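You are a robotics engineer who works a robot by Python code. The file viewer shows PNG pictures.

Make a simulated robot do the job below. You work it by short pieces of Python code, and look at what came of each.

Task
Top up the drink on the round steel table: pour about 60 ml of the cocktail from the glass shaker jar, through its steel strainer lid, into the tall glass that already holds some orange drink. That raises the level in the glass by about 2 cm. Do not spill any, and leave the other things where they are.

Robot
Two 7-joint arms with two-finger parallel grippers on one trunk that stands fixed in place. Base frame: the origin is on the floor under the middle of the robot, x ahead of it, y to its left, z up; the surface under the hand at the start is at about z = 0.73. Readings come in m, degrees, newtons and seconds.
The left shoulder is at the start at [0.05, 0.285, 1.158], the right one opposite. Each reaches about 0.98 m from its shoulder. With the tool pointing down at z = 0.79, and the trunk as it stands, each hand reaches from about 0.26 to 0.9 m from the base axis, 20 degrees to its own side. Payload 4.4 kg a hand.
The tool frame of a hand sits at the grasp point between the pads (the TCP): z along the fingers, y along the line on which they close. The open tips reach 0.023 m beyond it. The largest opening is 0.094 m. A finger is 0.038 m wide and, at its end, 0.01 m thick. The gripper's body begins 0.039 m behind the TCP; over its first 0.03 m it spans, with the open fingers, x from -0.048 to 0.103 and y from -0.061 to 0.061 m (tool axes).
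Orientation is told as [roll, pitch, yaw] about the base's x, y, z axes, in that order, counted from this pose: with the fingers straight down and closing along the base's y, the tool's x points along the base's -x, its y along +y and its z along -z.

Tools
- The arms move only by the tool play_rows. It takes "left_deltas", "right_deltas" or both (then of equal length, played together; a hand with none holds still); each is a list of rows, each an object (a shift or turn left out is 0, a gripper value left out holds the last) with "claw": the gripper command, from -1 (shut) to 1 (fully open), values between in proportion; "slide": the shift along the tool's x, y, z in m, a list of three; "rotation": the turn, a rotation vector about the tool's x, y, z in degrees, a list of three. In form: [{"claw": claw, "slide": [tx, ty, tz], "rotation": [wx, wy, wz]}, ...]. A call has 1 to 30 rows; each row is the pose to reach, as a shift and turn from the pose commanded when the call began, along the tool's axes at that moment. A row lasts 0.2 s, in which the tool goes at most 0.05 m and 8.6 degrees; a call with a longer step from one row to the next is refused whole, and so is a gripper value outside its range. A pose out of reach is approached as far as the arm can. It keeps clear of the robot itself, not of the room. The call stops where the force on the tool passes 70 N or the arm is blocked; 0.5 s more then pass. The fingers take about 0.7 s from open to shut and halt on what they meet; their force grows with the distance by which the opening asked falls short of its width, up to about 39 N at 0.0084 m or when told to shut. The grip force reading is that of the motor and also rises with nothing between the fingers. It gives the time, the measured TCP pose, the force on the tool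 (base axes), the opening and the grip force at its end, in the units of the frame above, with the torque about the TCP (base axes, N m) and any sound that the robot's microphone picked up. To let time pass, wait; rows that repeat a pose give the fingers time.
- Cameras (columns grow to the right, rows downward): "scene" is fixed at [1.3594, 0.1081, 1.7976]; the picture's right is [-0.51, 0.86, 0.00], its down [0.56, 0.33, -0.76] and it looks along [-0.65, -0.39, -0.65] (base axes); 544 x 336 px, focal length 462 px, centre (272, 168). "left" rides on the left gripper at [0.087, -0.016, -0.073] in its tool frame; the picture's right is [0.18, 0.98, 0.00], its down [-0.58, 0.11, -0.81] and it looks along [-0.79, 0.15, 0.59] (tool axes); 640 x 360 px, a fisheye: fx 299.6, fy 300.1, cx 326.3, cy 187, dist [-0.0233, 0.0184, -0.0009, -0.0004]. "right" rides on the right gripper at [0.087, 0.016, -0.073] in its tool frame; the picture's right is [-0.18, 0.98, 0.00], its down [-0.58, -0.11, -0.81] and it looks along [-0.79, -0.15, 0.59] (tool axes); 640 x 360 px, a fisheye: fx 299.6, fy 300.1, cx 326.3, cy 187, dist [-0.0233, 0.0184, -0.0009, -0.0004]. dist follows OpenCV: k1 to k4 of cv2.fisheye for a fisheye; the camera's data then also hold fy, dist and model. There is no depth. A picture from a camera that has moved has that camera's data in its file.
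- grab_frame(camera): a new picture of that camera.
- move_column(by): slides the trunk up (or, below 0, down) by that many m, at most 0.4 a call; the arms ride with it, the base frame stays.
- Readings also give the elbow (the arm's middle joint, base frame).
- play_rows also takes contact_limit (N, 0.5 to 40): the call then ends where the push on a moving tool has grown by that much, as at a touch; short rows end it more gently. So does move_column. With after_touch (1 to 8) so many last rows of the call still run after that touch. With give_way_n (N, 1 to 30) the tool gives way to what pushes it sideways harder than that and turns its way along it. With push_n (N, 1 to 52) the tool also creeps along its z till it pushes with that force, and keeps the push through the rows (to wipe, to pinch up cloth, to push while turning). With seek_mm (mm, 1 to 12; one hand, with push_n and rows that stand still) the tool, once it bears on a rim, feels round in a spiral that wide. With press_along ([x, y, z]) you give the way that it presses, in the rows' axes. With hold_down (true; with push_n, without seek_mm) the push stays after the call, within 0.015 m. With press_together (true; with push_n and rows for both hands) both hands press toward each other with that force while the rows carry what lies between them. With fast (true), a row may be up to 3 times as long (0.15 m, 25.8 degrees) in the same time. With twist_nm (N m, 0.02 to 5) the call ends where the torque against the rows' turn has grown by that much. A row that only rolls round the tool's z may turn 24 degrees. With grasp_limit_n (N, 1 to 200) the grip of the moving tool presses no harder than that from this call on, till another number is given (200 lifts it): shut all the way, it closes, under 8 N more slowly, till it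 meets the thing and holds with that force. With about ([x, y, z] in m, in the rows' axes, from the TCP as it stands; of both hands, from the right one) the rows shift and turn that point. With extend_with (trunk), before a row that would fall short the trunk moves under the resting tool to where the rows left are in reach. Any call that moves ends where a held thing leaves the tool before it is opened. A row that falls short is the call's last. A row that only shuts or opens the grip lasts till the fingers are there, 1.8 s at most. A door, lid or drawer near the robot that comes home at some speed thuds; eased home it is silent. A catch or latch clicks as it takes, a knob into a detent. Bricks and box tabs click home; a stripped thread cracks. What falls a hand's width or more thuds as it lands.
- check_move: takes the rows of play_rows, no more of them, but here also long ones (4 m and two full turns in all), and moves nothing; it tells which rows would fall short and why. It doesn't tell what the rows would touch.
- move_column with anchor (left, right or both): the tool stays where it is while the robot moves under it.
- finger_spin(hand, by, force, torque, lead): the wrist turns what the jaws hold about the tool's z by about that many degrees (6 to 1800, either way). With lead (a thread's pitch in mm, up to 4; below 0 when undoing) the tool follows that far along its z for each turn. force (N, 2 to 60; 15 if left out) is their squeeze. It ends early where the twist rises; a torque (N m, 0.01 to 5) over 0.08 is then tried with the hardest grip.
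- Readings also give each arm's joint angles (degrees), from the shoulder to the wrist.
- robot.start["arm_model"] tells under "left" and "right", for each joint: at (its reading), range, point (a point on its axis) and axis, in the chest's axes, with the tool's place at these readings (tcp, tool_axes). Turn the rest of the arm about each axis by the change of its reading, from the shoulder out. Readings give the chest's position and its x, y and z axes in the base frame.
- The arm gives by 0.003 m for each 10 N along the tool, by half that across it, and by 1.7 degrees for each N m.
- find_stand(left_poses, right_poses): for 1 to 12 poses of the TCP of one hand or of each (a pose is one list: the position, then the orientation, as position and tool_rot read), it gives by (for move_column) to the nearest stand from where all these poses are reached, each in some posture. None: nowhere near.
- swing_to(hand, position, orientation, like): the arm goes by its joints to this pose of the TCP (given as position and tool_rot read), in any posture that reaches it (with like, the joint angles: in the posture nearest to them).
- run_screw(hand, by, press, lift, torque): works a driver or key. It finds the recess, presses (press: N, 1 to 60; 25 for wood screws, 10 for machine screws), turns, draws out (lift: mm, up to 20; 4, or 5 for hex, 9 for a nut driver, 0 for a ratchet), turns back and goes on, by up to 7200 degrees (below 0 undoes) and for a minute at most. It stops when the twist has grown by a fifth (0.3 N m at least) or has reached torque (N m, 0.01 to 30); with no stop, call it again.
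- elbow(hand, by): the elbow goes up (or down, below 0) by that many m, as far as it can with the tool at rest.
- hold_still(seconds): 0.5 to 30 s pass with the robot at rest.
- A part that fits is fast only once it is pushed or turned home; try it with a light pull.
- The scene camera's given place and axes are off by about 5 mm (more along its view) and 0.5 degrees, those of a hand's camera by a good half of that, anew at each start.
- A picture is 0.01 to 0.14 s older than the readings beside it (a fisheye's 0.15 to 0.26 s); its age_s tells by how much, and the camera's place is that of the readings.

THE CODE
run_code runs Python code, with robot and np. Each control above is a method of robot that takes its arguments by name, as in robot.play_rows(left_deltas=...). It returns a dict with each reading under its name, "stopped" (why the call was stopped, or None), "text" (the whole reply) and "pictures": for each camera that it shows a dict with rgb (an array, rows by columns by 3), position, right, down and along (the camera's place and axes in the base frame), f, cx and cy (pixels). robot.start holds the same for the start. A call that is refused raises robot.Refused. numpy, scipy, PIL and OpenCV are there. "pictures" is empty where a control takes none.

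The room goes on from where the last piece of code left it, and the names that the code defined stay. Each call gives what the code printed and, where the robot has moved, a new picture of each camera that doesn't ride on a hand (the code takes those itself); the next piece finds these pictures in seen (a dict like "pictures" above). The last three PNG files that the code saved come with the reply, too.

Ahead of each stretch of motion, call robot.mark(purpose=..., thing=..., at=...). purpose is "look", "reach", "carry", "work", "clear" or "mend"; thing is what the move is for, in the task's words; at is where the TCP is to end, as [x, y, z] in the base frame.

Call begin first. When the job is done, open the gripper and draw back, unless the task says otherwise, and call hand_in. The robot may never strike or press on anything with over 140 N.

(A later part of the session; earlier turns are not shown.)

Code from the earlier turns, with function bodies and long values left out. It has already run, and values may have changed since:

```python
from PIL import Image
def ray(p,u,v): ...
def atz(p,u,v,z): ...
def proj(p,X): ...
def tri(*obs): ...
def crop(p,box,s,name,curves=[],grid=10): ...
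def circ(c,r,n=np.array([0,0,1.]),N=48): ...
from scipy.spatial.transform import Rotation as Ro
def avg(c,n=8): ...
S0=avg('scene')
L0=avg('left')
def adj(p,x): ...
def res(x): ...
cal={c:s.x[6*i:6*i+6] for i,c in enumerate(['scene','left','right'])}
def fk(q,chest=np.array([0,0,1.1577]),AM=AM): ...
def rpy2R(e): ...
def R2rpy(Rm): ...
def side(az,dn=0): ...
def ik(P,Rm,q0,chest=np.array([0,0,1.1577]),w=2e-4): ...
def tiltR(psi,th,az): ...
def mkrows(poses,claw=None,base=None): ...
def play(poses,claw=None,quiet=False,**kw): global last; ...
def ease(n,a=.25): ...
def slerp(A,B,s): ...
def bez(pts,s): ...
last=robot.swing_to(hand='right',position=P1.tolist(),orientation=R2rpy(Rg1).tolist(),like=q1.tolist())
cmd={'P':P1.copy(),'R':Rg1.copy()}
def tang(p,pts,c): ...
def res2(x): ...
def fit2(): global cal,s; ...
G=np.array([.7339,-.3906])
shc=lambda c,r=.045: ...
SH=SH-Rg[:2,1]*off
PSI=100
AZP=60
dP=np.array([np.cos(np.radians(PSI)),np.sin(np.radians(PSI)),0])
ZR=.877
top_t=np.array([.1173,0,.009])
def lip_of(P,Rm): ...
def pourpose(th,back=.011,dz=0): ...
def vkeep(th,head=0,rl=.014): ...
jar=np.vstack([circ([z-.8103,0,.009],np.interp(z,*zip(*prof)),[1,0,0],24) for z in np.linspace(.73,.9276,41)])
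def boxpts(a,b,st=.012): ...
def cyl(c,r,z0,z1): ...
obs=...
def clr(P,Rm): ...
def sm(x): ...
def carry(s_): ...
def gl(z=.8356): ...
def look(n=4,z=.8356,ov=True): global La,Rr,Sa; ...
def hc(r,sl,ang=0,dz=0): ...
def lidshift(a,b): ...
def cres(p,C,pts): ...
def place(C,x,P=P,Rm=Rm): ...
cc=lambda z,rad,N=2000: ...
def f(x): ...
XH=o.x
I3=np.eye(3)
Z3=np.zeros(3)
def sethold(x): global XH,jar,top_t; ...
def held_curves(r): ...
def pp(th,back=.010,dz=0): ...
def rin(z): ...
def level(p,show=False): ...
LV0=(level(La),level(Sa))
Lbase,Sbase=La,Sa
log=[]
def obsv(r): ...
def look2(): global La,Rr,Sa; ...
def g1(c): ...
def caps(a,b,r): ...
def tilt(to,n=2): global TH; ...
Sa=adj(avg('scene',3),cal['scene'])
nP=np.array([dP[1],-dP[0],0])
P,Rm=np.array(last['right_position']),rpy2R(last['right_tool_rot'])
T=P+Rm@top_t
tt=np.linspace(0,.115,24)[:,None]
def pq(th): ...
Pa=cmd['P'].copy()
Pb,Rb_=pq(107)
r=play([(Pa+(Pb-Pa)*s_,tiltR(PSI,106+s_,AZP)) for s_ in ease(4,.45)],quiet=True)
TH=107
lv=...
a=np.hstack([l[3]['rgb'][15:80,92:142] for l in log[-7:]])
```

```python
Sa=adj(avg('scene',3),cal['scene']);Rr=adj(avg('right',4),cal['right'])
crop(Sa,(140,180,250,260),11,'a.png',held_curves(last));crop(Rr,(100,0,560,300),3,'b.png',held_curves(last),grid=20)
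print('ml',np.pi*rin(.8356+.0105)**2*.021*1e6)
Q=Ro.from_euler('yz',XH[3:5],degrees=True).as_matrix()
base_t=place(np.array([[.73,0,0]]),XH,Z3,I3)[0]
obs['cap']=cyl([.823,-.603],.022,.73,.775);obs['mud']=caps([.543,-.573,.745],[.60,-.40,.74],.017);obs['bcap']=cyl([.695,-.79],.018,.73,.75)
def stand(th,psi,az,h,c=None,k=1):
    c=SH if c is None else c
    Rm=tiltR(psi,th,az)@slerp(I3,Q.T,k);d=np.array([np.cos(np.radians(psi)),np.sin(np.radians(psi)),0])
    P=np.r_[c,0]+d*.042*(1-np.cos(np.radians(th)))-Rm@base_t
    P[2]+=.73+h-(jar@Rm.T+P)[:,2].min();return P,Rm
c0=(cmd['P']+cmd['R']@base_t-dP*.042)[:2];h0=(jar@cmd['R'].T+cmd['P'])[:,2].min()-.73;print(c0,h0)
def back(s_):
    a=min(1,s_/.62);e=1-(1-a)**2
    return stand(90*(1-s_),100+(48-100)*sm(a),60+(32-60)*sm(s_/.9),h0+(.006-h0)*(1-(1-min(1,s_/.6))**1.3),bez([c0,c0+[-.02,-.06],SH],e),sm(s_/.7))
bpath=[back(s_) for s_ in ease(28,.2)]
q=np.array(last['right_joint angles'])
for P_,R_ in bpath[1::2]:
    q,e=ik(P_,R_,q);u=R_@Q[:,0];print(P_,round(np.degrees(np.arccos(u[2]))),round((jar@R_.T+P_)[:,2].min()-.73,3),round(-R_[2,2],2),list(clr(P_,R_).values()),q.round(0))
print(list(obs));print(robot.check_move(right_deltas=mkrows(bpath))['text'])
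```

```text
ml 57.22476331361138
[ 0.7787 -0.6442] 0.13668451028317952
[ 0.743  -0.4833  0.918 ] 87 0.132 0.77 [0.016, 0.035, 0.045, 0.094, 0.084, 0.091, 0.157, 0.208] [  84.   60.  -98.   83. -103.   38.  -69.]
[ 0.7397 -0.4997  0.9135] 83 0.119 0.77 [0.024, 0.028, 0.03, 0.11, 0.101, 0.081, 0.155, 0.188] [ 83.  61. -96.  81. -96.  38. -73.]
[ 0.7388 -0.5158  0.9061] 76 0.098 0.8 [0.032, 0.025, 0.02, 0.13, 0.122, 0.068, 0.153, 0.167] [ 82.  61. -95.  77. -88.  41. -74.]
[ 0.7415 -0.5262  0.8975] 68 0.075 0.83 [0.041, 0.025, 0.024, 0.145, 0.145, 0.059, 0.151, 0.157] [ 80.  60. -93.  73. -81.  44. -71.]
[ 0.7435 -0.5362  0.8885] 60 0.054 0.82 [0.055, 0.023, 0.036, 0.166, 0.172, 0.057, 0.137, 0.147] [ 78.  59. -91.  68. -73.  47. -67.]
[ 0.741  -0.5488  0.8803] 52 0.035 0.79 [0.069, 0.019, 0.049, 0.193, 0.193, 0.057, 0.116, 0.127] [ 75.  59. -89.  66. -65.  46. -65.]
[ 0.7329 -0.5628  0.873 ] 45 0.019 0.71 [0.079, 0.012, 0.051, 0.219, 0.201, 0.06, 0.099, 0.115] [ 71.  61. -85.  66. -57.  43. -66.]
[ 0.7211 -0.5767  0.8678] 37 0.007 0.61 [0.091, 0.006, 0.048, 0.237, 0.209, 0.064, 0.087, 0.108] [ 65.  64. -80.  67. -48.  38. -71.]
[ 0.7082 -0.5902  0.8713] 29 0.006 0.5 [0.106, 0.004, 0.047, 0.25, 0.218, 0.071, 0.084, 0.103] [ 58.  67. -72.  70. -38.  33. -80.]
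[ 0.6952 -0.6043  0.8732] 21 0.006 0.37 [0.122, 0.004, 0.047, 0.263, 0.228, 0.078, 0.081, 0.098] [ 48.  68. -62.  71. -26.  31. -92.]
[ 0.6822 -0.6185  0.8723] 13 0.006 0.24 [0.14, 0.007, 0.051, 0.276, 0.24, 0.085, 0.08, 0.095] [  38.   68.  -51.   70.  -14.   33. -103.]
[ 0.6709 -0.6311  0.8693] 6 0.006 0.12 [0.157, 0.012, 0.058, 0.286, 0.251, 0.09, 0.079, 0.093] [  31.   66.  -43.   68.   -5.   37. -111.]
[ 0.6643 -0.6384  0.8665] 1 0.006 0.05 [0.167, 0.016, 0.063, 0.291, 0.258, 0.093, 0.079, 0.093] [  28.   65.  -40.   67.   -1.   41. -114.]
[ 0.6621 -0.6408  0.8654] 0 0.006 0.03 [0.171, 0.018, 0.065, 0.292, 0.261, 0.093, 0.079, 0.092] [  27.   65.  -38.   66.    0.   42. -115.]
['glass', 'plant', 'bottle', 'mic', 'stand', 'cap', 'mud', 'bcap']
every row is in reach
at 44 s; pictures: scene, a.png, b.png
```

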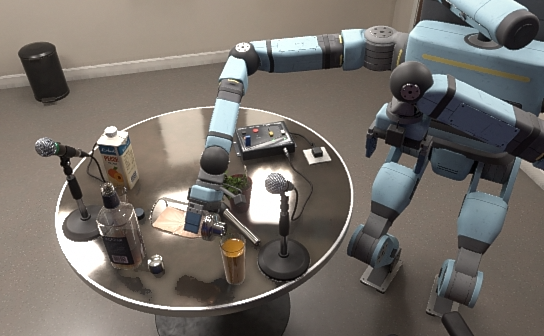

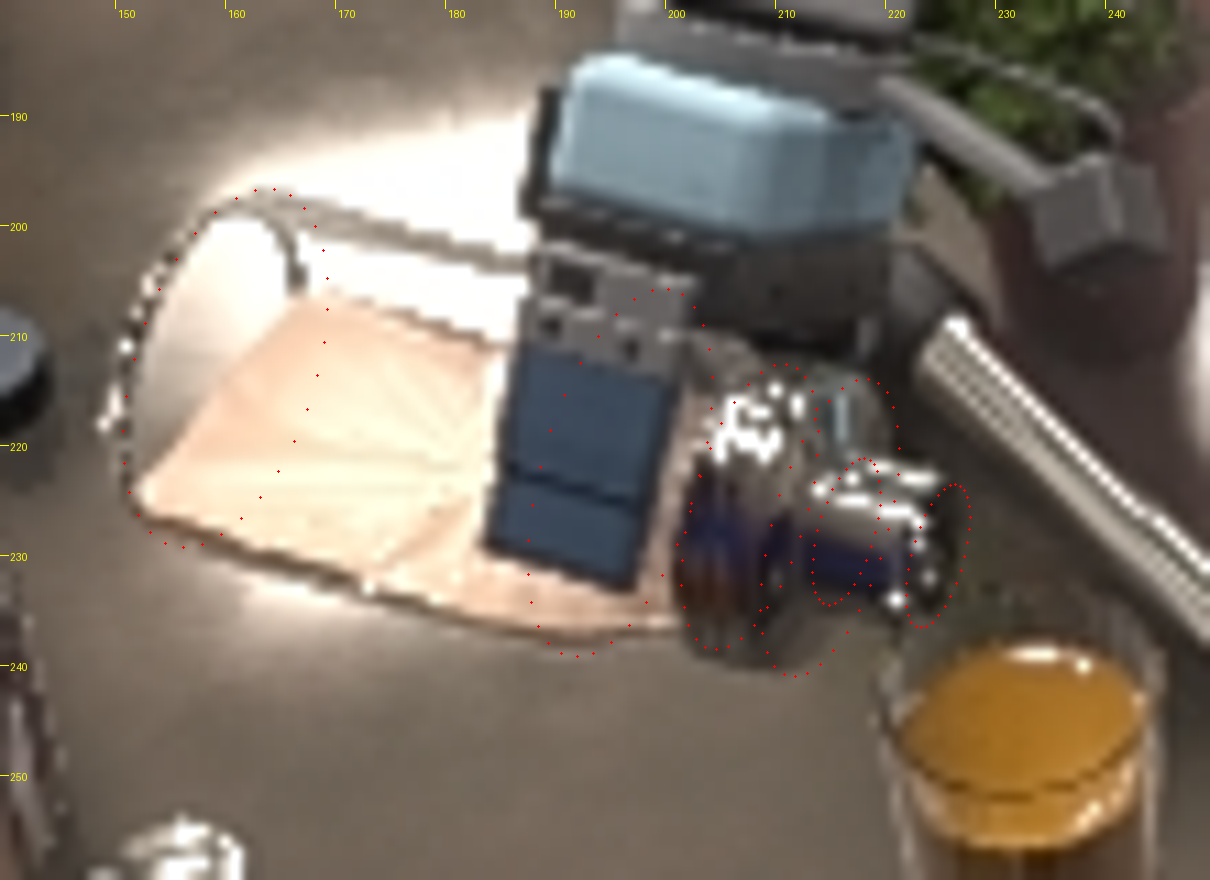

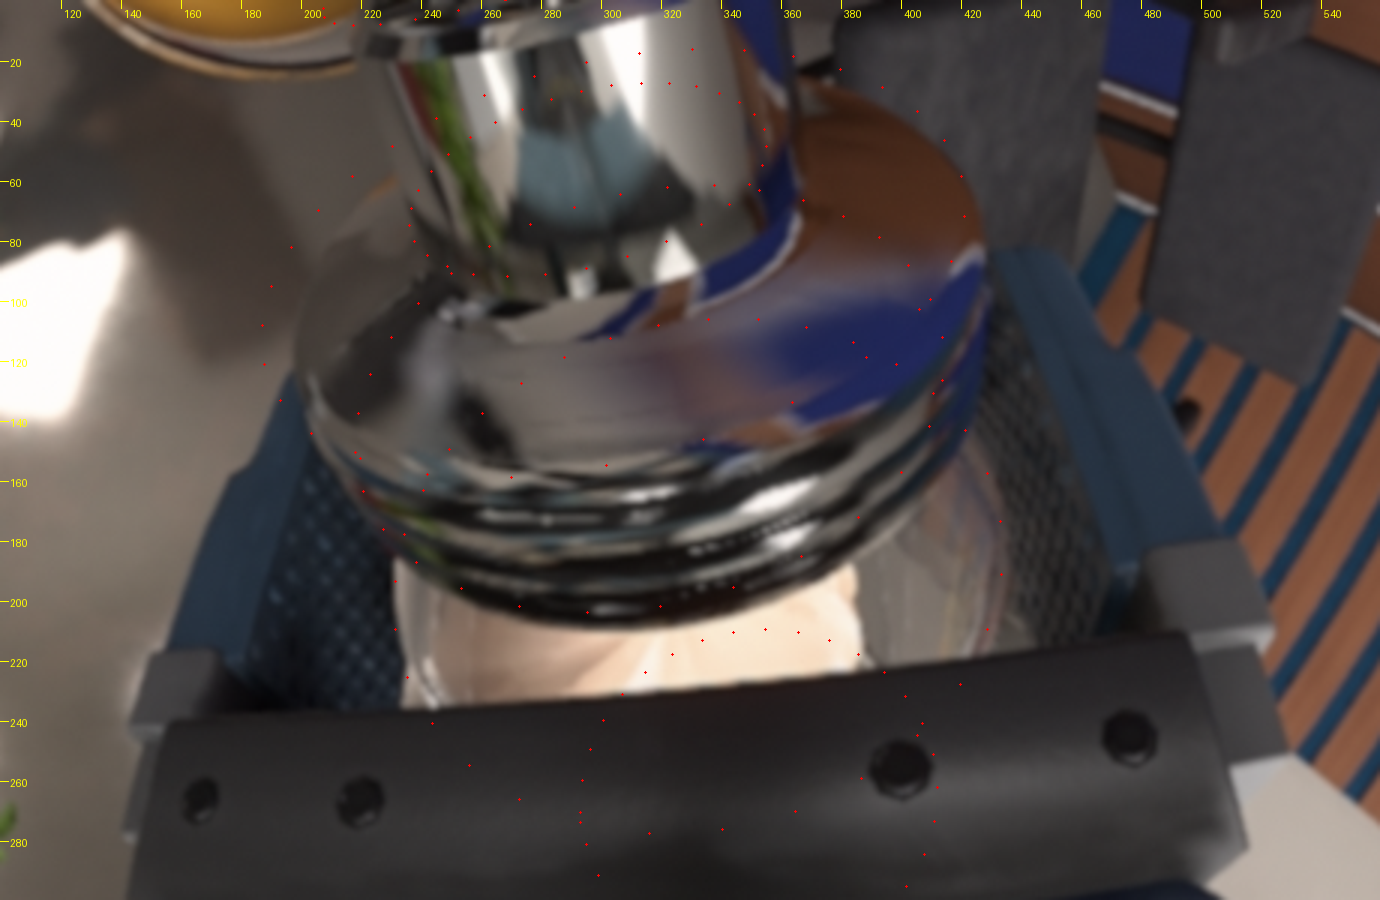

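```python
SH2=SH+[.003,-.006]
def back(s_):
    a=min(1,s_/.62);e=1-(1-a)**2
    return stand(90*(1-s_),100+(44-100)*sm(a),60+(34-60)*sm(s_),h0+(.006-h0)*(1-(1-min(1,s_/.6))**1.3),bez([c0,c0+[-.028,-.055],SH2],e),sm(s_/.7))
bpath=[back(s_) for s_ in ease(28,.2)]
C=np.array([list(clr(*p).values()) for p in bpath]);print(dict(zip(obs,C.min(0))))
assert C.min()>.009
robot.mark(purpose='carry',thing='glass shaker jar',at=(bpath[-1][0]-[0,0,.006]).tolist())
play(bpath,claw=-1)
Sa=adj(avg('scene',3),cal['scene']);Rr=adj(avg('right',4),cal['right'])
crop(Sa,(140,165,270,295),8,'a.png',held_curves(last));crop(Rr,(100,0,560,300),3,'b.png',grid=20)
```

```text
{'glass': np.float64(0.012), 'plant': np.float64(0.019), 'bottle': np.float64(0.022), 'mic': np.float64(0.09), 'stand': np.float64(0.079), 'cap': np.float64(0.054), 'mud': np.float64(0.084), 'bcap': np.float64(0.086)}
time_s: 49.8
left_position: [0.5876, -0.0564, 1.2095]
left_tool_rot: [0.0, 0.1, 0.0]
left_force: [0.8, -0.6, 0.4]
left_wrist_torque: [-0.02, -0.01, 0.04]
left_gripper_width: 0.0941
left_grip_force: 0.0
left_joint angles: [98.5, 4.4, -71.7, 76.3, -85.9, 110.4, -106.0]
left_elbow: [0.466, 0.2991, 1.2307]
right_position: [0.665, -0.6482, 0.8641]
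right_tool_rot: [36.6, 87.8, -109.2]
right_force: [0.4, 0.2, -6.4]
right_wrist_torque: [-0.05, 0.09, -0.05]
right_gripper_width: 0.0884
right_grip_force: 39.5
right_joint angles: [31.3, 64.6, -44.8, 62.3, 2.1, 45.9, -116.5]
right_elbow: [0.1627, -0.6573, 1.0038]
right joints allow a turn about the tool's z of: [310.0, -80.0]
trunk travel left (down, up): [-0.242, 0.322]
chest position: [-0.0002, -0.0006, 1.1619]
chest axes: [[1.0, 0.0, -0.0006], [0.0, 1.0, 0.0006], [0.0006, -0.0006, 1.0]]
aim [ 0.6652 -0.647   0.8654] [  32.4549   88.2219 -113.5326] rot err [-0.4451  0.0197  0.19  ]
at 50 s; pictures: scene, a.png, b.png
```

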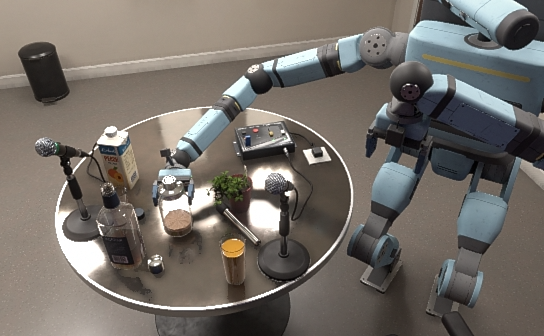

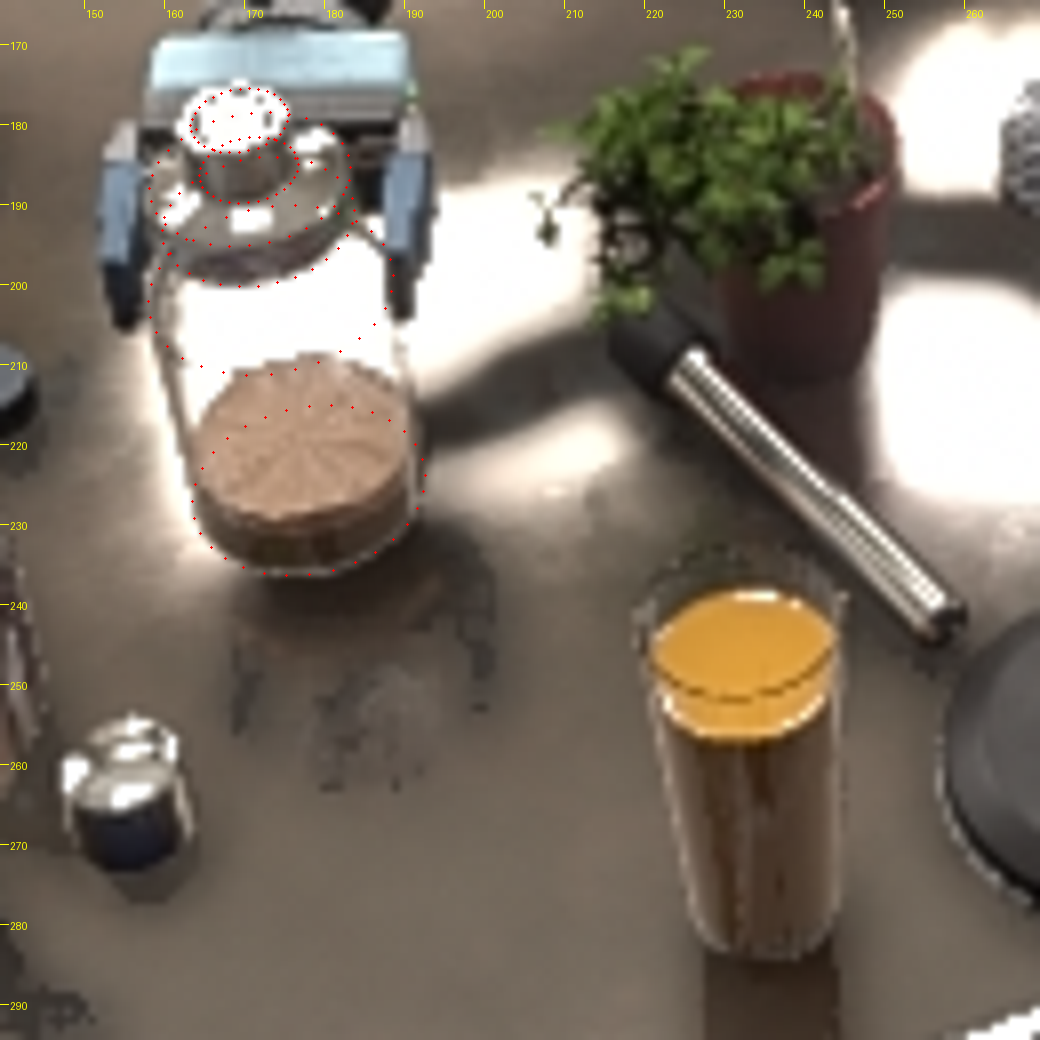

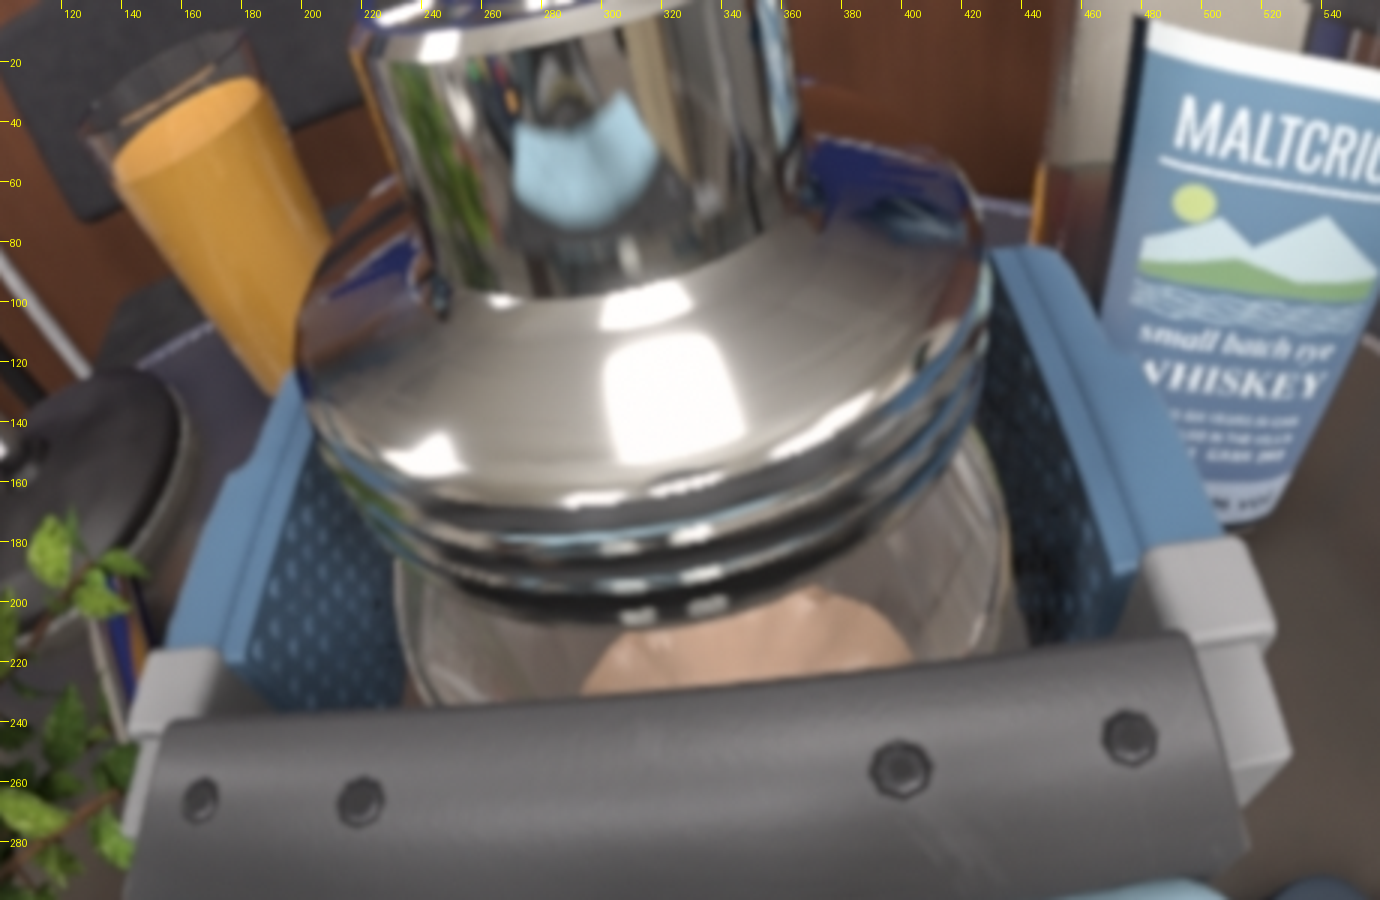

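```python
Pa,Ra_=cmd['P'].copy(),cmd['R'].copy()
play([(Pa-[0,0,.0015*i],Ra_) for i in range(1,9)],contact_limit=4)
```

```text
time_s: 51.6
left_position: [0.5873, -0.056, 1.2096]
left_tool_rot: [0.0, 0.0, 0.0]
left_force: [-0.5, 0.0, 0.0]
left_wrist_torque: [0.02, 0.01, 0.01]
left_gripper_width: 0.0941
left_grip_force: 0.0
left_joint angles: [98.5, 4.4, -71.7, 76.3, -85.9, 110.4, -106.0]
left_elbow: [0.462, 0.2989, 1.2289]
right_position: [0.666, -0.6485, 0.8601]
right_tool_rot: [37.3, 87.8, -108.6]
right_force: [0.0, 0.6, -3.6]
right_wrist_torque: [-0.04, -0.06, 0.02]
right_gripper_width: 0.0884
right_grip_force: 39.3
right_joint angles: [31.2, 64.1, -44.7, 61.6, 1.9, 46.2, -116.7]
right_elbow: [0.168, -0.6568, 1.0022]
right joints allow a turn about the tool's z of: [310.0, -80.0]
trunk travel left (down, up): [-0.242, 0.322]
chest position: [-0.0005, -0.0002, 1.1619]
chest axes: [[1.0, 0.0, -0.0002], [0.0, 1.0, 0.0002], [0.0002, -0.0002, 1.0]]
stopped in row 7 (right hand): the force on the tool changed by as much as was asked; the commanded pose now lies on the row's line, as far along as the tool got
aim [ 0.6652 -0.647   0.8534] [  32.4549   88.2219 -113.5326] rot err [-0.4538 -0.0054  0.0904]
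at 52 s; pictures: scene
```

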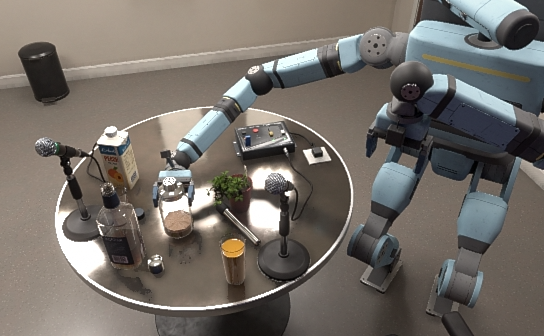

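```python
Pa,Ra_=cmd['P'].copy(),cmd['R'].copy()
zb_=Ra_[:,2]*[1,1,0];zb_/=np.linalg.norm(zb_)
Pend=Pa-zb_*.14+[0,0,.11]
robot.mark(purpose='clear',thing='glass shaker jar',at=Pend.tolist())
play([(Pa-[0,0,.0007],Ra_)]*2,claw=[-1,1])
Rr=adj(avg('right',3),cal['right']);crop(Rr,(100,0,560,300),2,'b.png',grid=20)
```

```text
time_s: 52.8
left_position: [0.5868, -0.0559, 1.208]
left_tool_rot: [0.0, 0.0, 0.0]
left_force: [0.5, -0.5, 0.4]
left_wrist_torque: [0.03, 0.01, 0.0]
left_gripper_width: 0.0941
left_grip_force: 0.1
left_joint angles: [98.5, 4.4, -71.7, 76.3, -85.9, 110.4, -106.0]
left_elbow: [0.4643, 0.2972, 1.2313]
right_position: [0.6651, -0.6496, 0.859]
right_tool_rot: [33.0, 88.3, -112.8]
right_force: [-0.4, -0.2, 0.2]
right_wrist_torque: [0.01, 0.01, 0.01]
right_gripper_width: 0.0939
right_grip_force: 0.1
right_joint angles: [31.0, 64.1, -44.6, 61.6, 2.1, 46.3, -116.7]
right_elbow: [0.1613, -0.6564, 1.0003]
right joints allow a turn about the tool's z of: [310.0, -80.0]
trunk travel left (down, up): [-0.242, 0.322]
chest position: [0.0008, 0.0005, 1.1607]
chest axes: [[1.0, 0.0, 0.0], [0.0, 1.0, 0.0], [0.0, 0.0, 1.0]]
aim [ 0.666  -0.6485  0.8594] [  37.3   87.8 -108.6] rot err [ 0.5191 -0.0398  0.0976]
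at 53 s; pictures: scene, b.png
```

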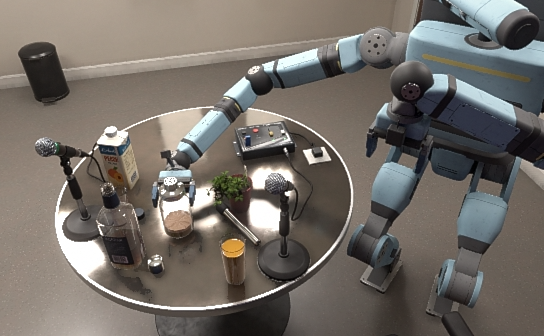

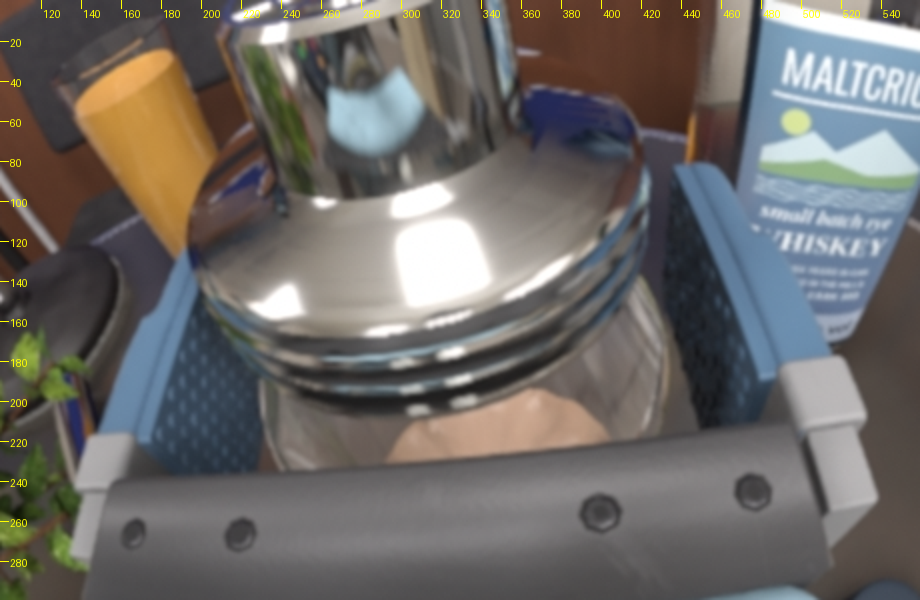

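```python
Pa=cmd['P'].copy()
play([(bez([Pa,Pa-zb_*.10+[0,0,.015],Pend],s_),Ra_) for s_ in ease(10,.4)],claw=1)
Sf=adj(avg('scene',6),cal['scene']);Lf=adj(avg('left',6),cal['left']);Rf=adj(avg('right',4),cal['right'])
print('rise mm',(level(Lf)-level(adj(L0,cal['left'])))*1000,(level(Sf)-level(adj(S0,cal['scene'])))*1000)
a=np.vstack([S0['rgb'][105:320,30:360],Sf['rgb'][105:320,30:360]]);Image.fromarray(a).resize((990,1290),Image.BICUBIC).save('a.png')
a=np.hstack([L0['rgb'][0:120,40:210],Lf['rgb'][0:120,40:210]]);Image.fromarray(a).resize((1360,480),Image.BICUBIC).save('b.png')
crop(Rf,(0,0,640,360),2,'c.png',grid=0)
```

```text
time_s: 55.3
left_position: [0.5869, -0.056, 1.2081]
left_tool_rot: [0.0, 0.0, 0.0]
left_force: [0.5, -0.1, 0.2]
left_wrist_torque: [0.0, 0.01, -0.03]
left_gripper_width: 0.0941
left_grip_force: 0.2
left_joint angles: [98.5, 4.4, -71.7, 76.3, -85.9, 110.4, -106.0]
left_elbow: [0.4643, 0.2972, 1.2313]
right_position: [0.5489, -0.7275, 0.9686]
right_tool_rot: [32.3, 88.2, -113.7]
right_force: [-0.1, 1.2, -0.6]
right_wrist_torque: [0.03, 0.01, -0.01]
right_gripper_width: 0.0939
right_grip_force: 0.0
right_joint angles: [10.0, 88.5, -35.8, 75.8, 24.1, 52.7, -122.3]
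right_elbow: [0.0677, -0.7041, 1.1428]
right joints allow a turn about the tool's z of: [290.0, -50.0]
trunk travel left (down, up): [-0.242, 0.322]
chest position: [0.0008, 0.0005, 1.1607]
chest axes: [[1.0, 0.0, 0.0], [0.0, 1.0, 0.0], [0.0, 0.0, 1.0]]
aim [ 0.55   -0.7269  0.9701] [  37.3   87.8 -108.6] rot err [ 0.4356  0.0185 -0.103 ]
rise mm 22.623658290423123 20.09271159421666
at 55 s; pictures: scene, a.png, b.png, c.png
```

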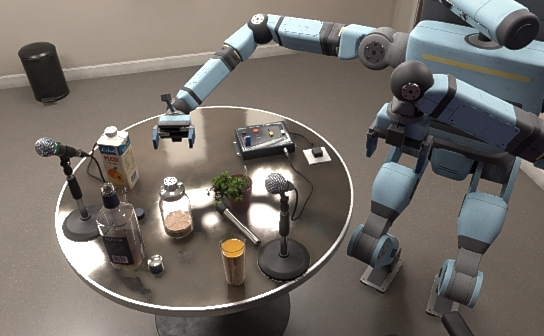

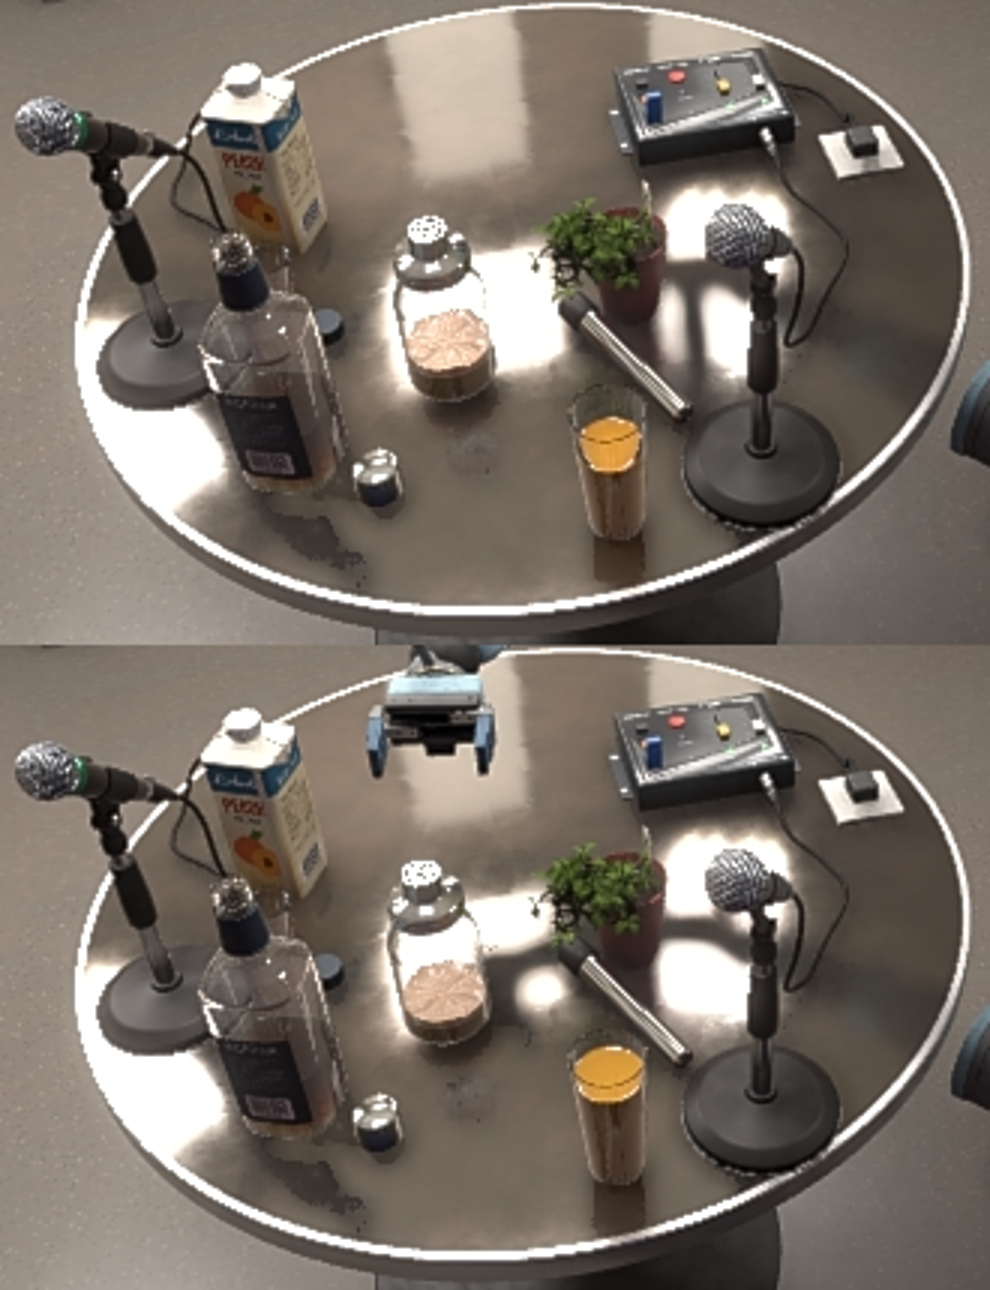

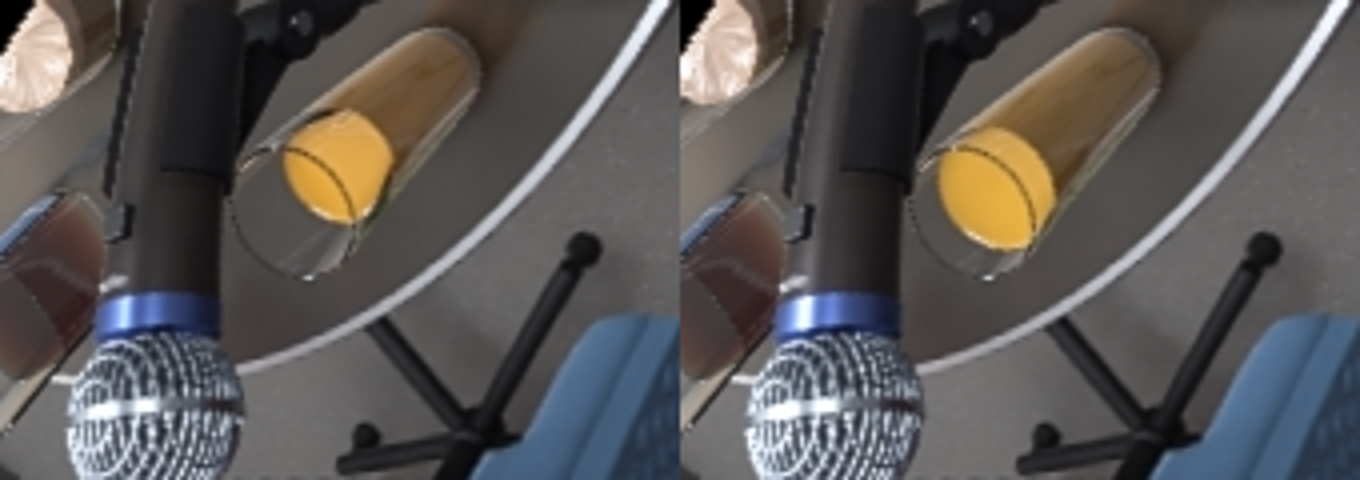

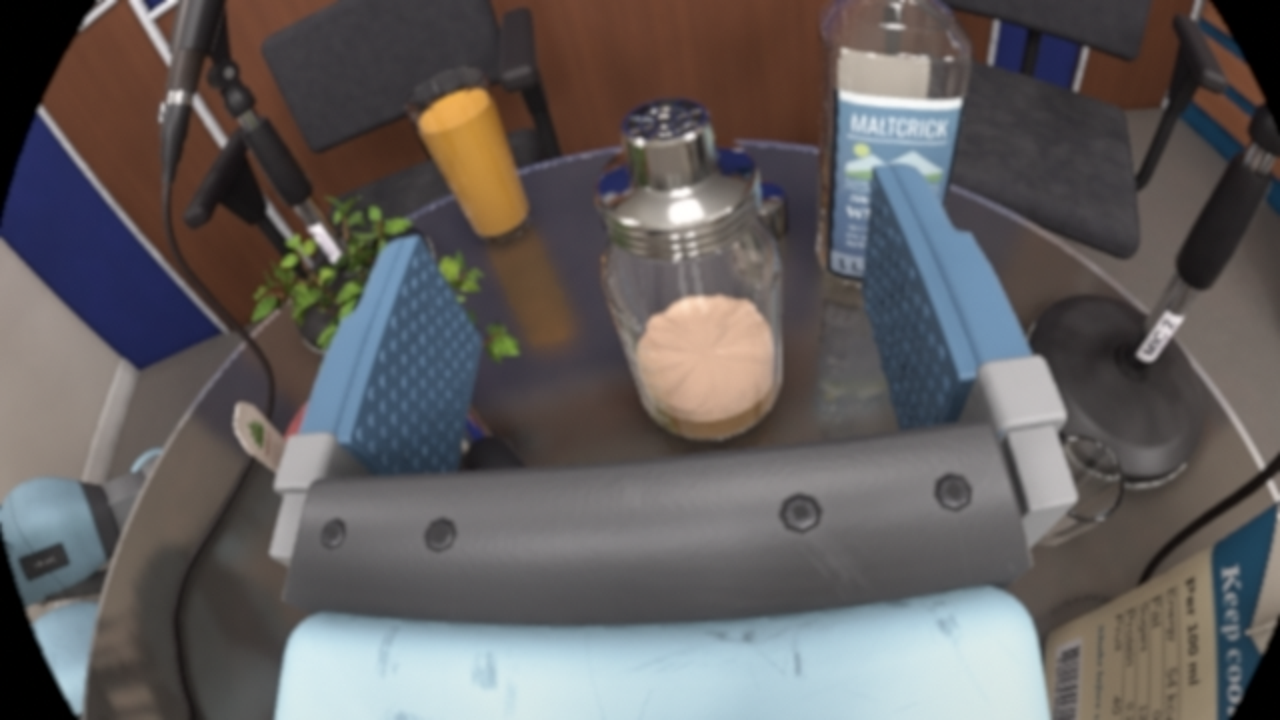

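Request:
hand_in()

```text
Handed in.
```

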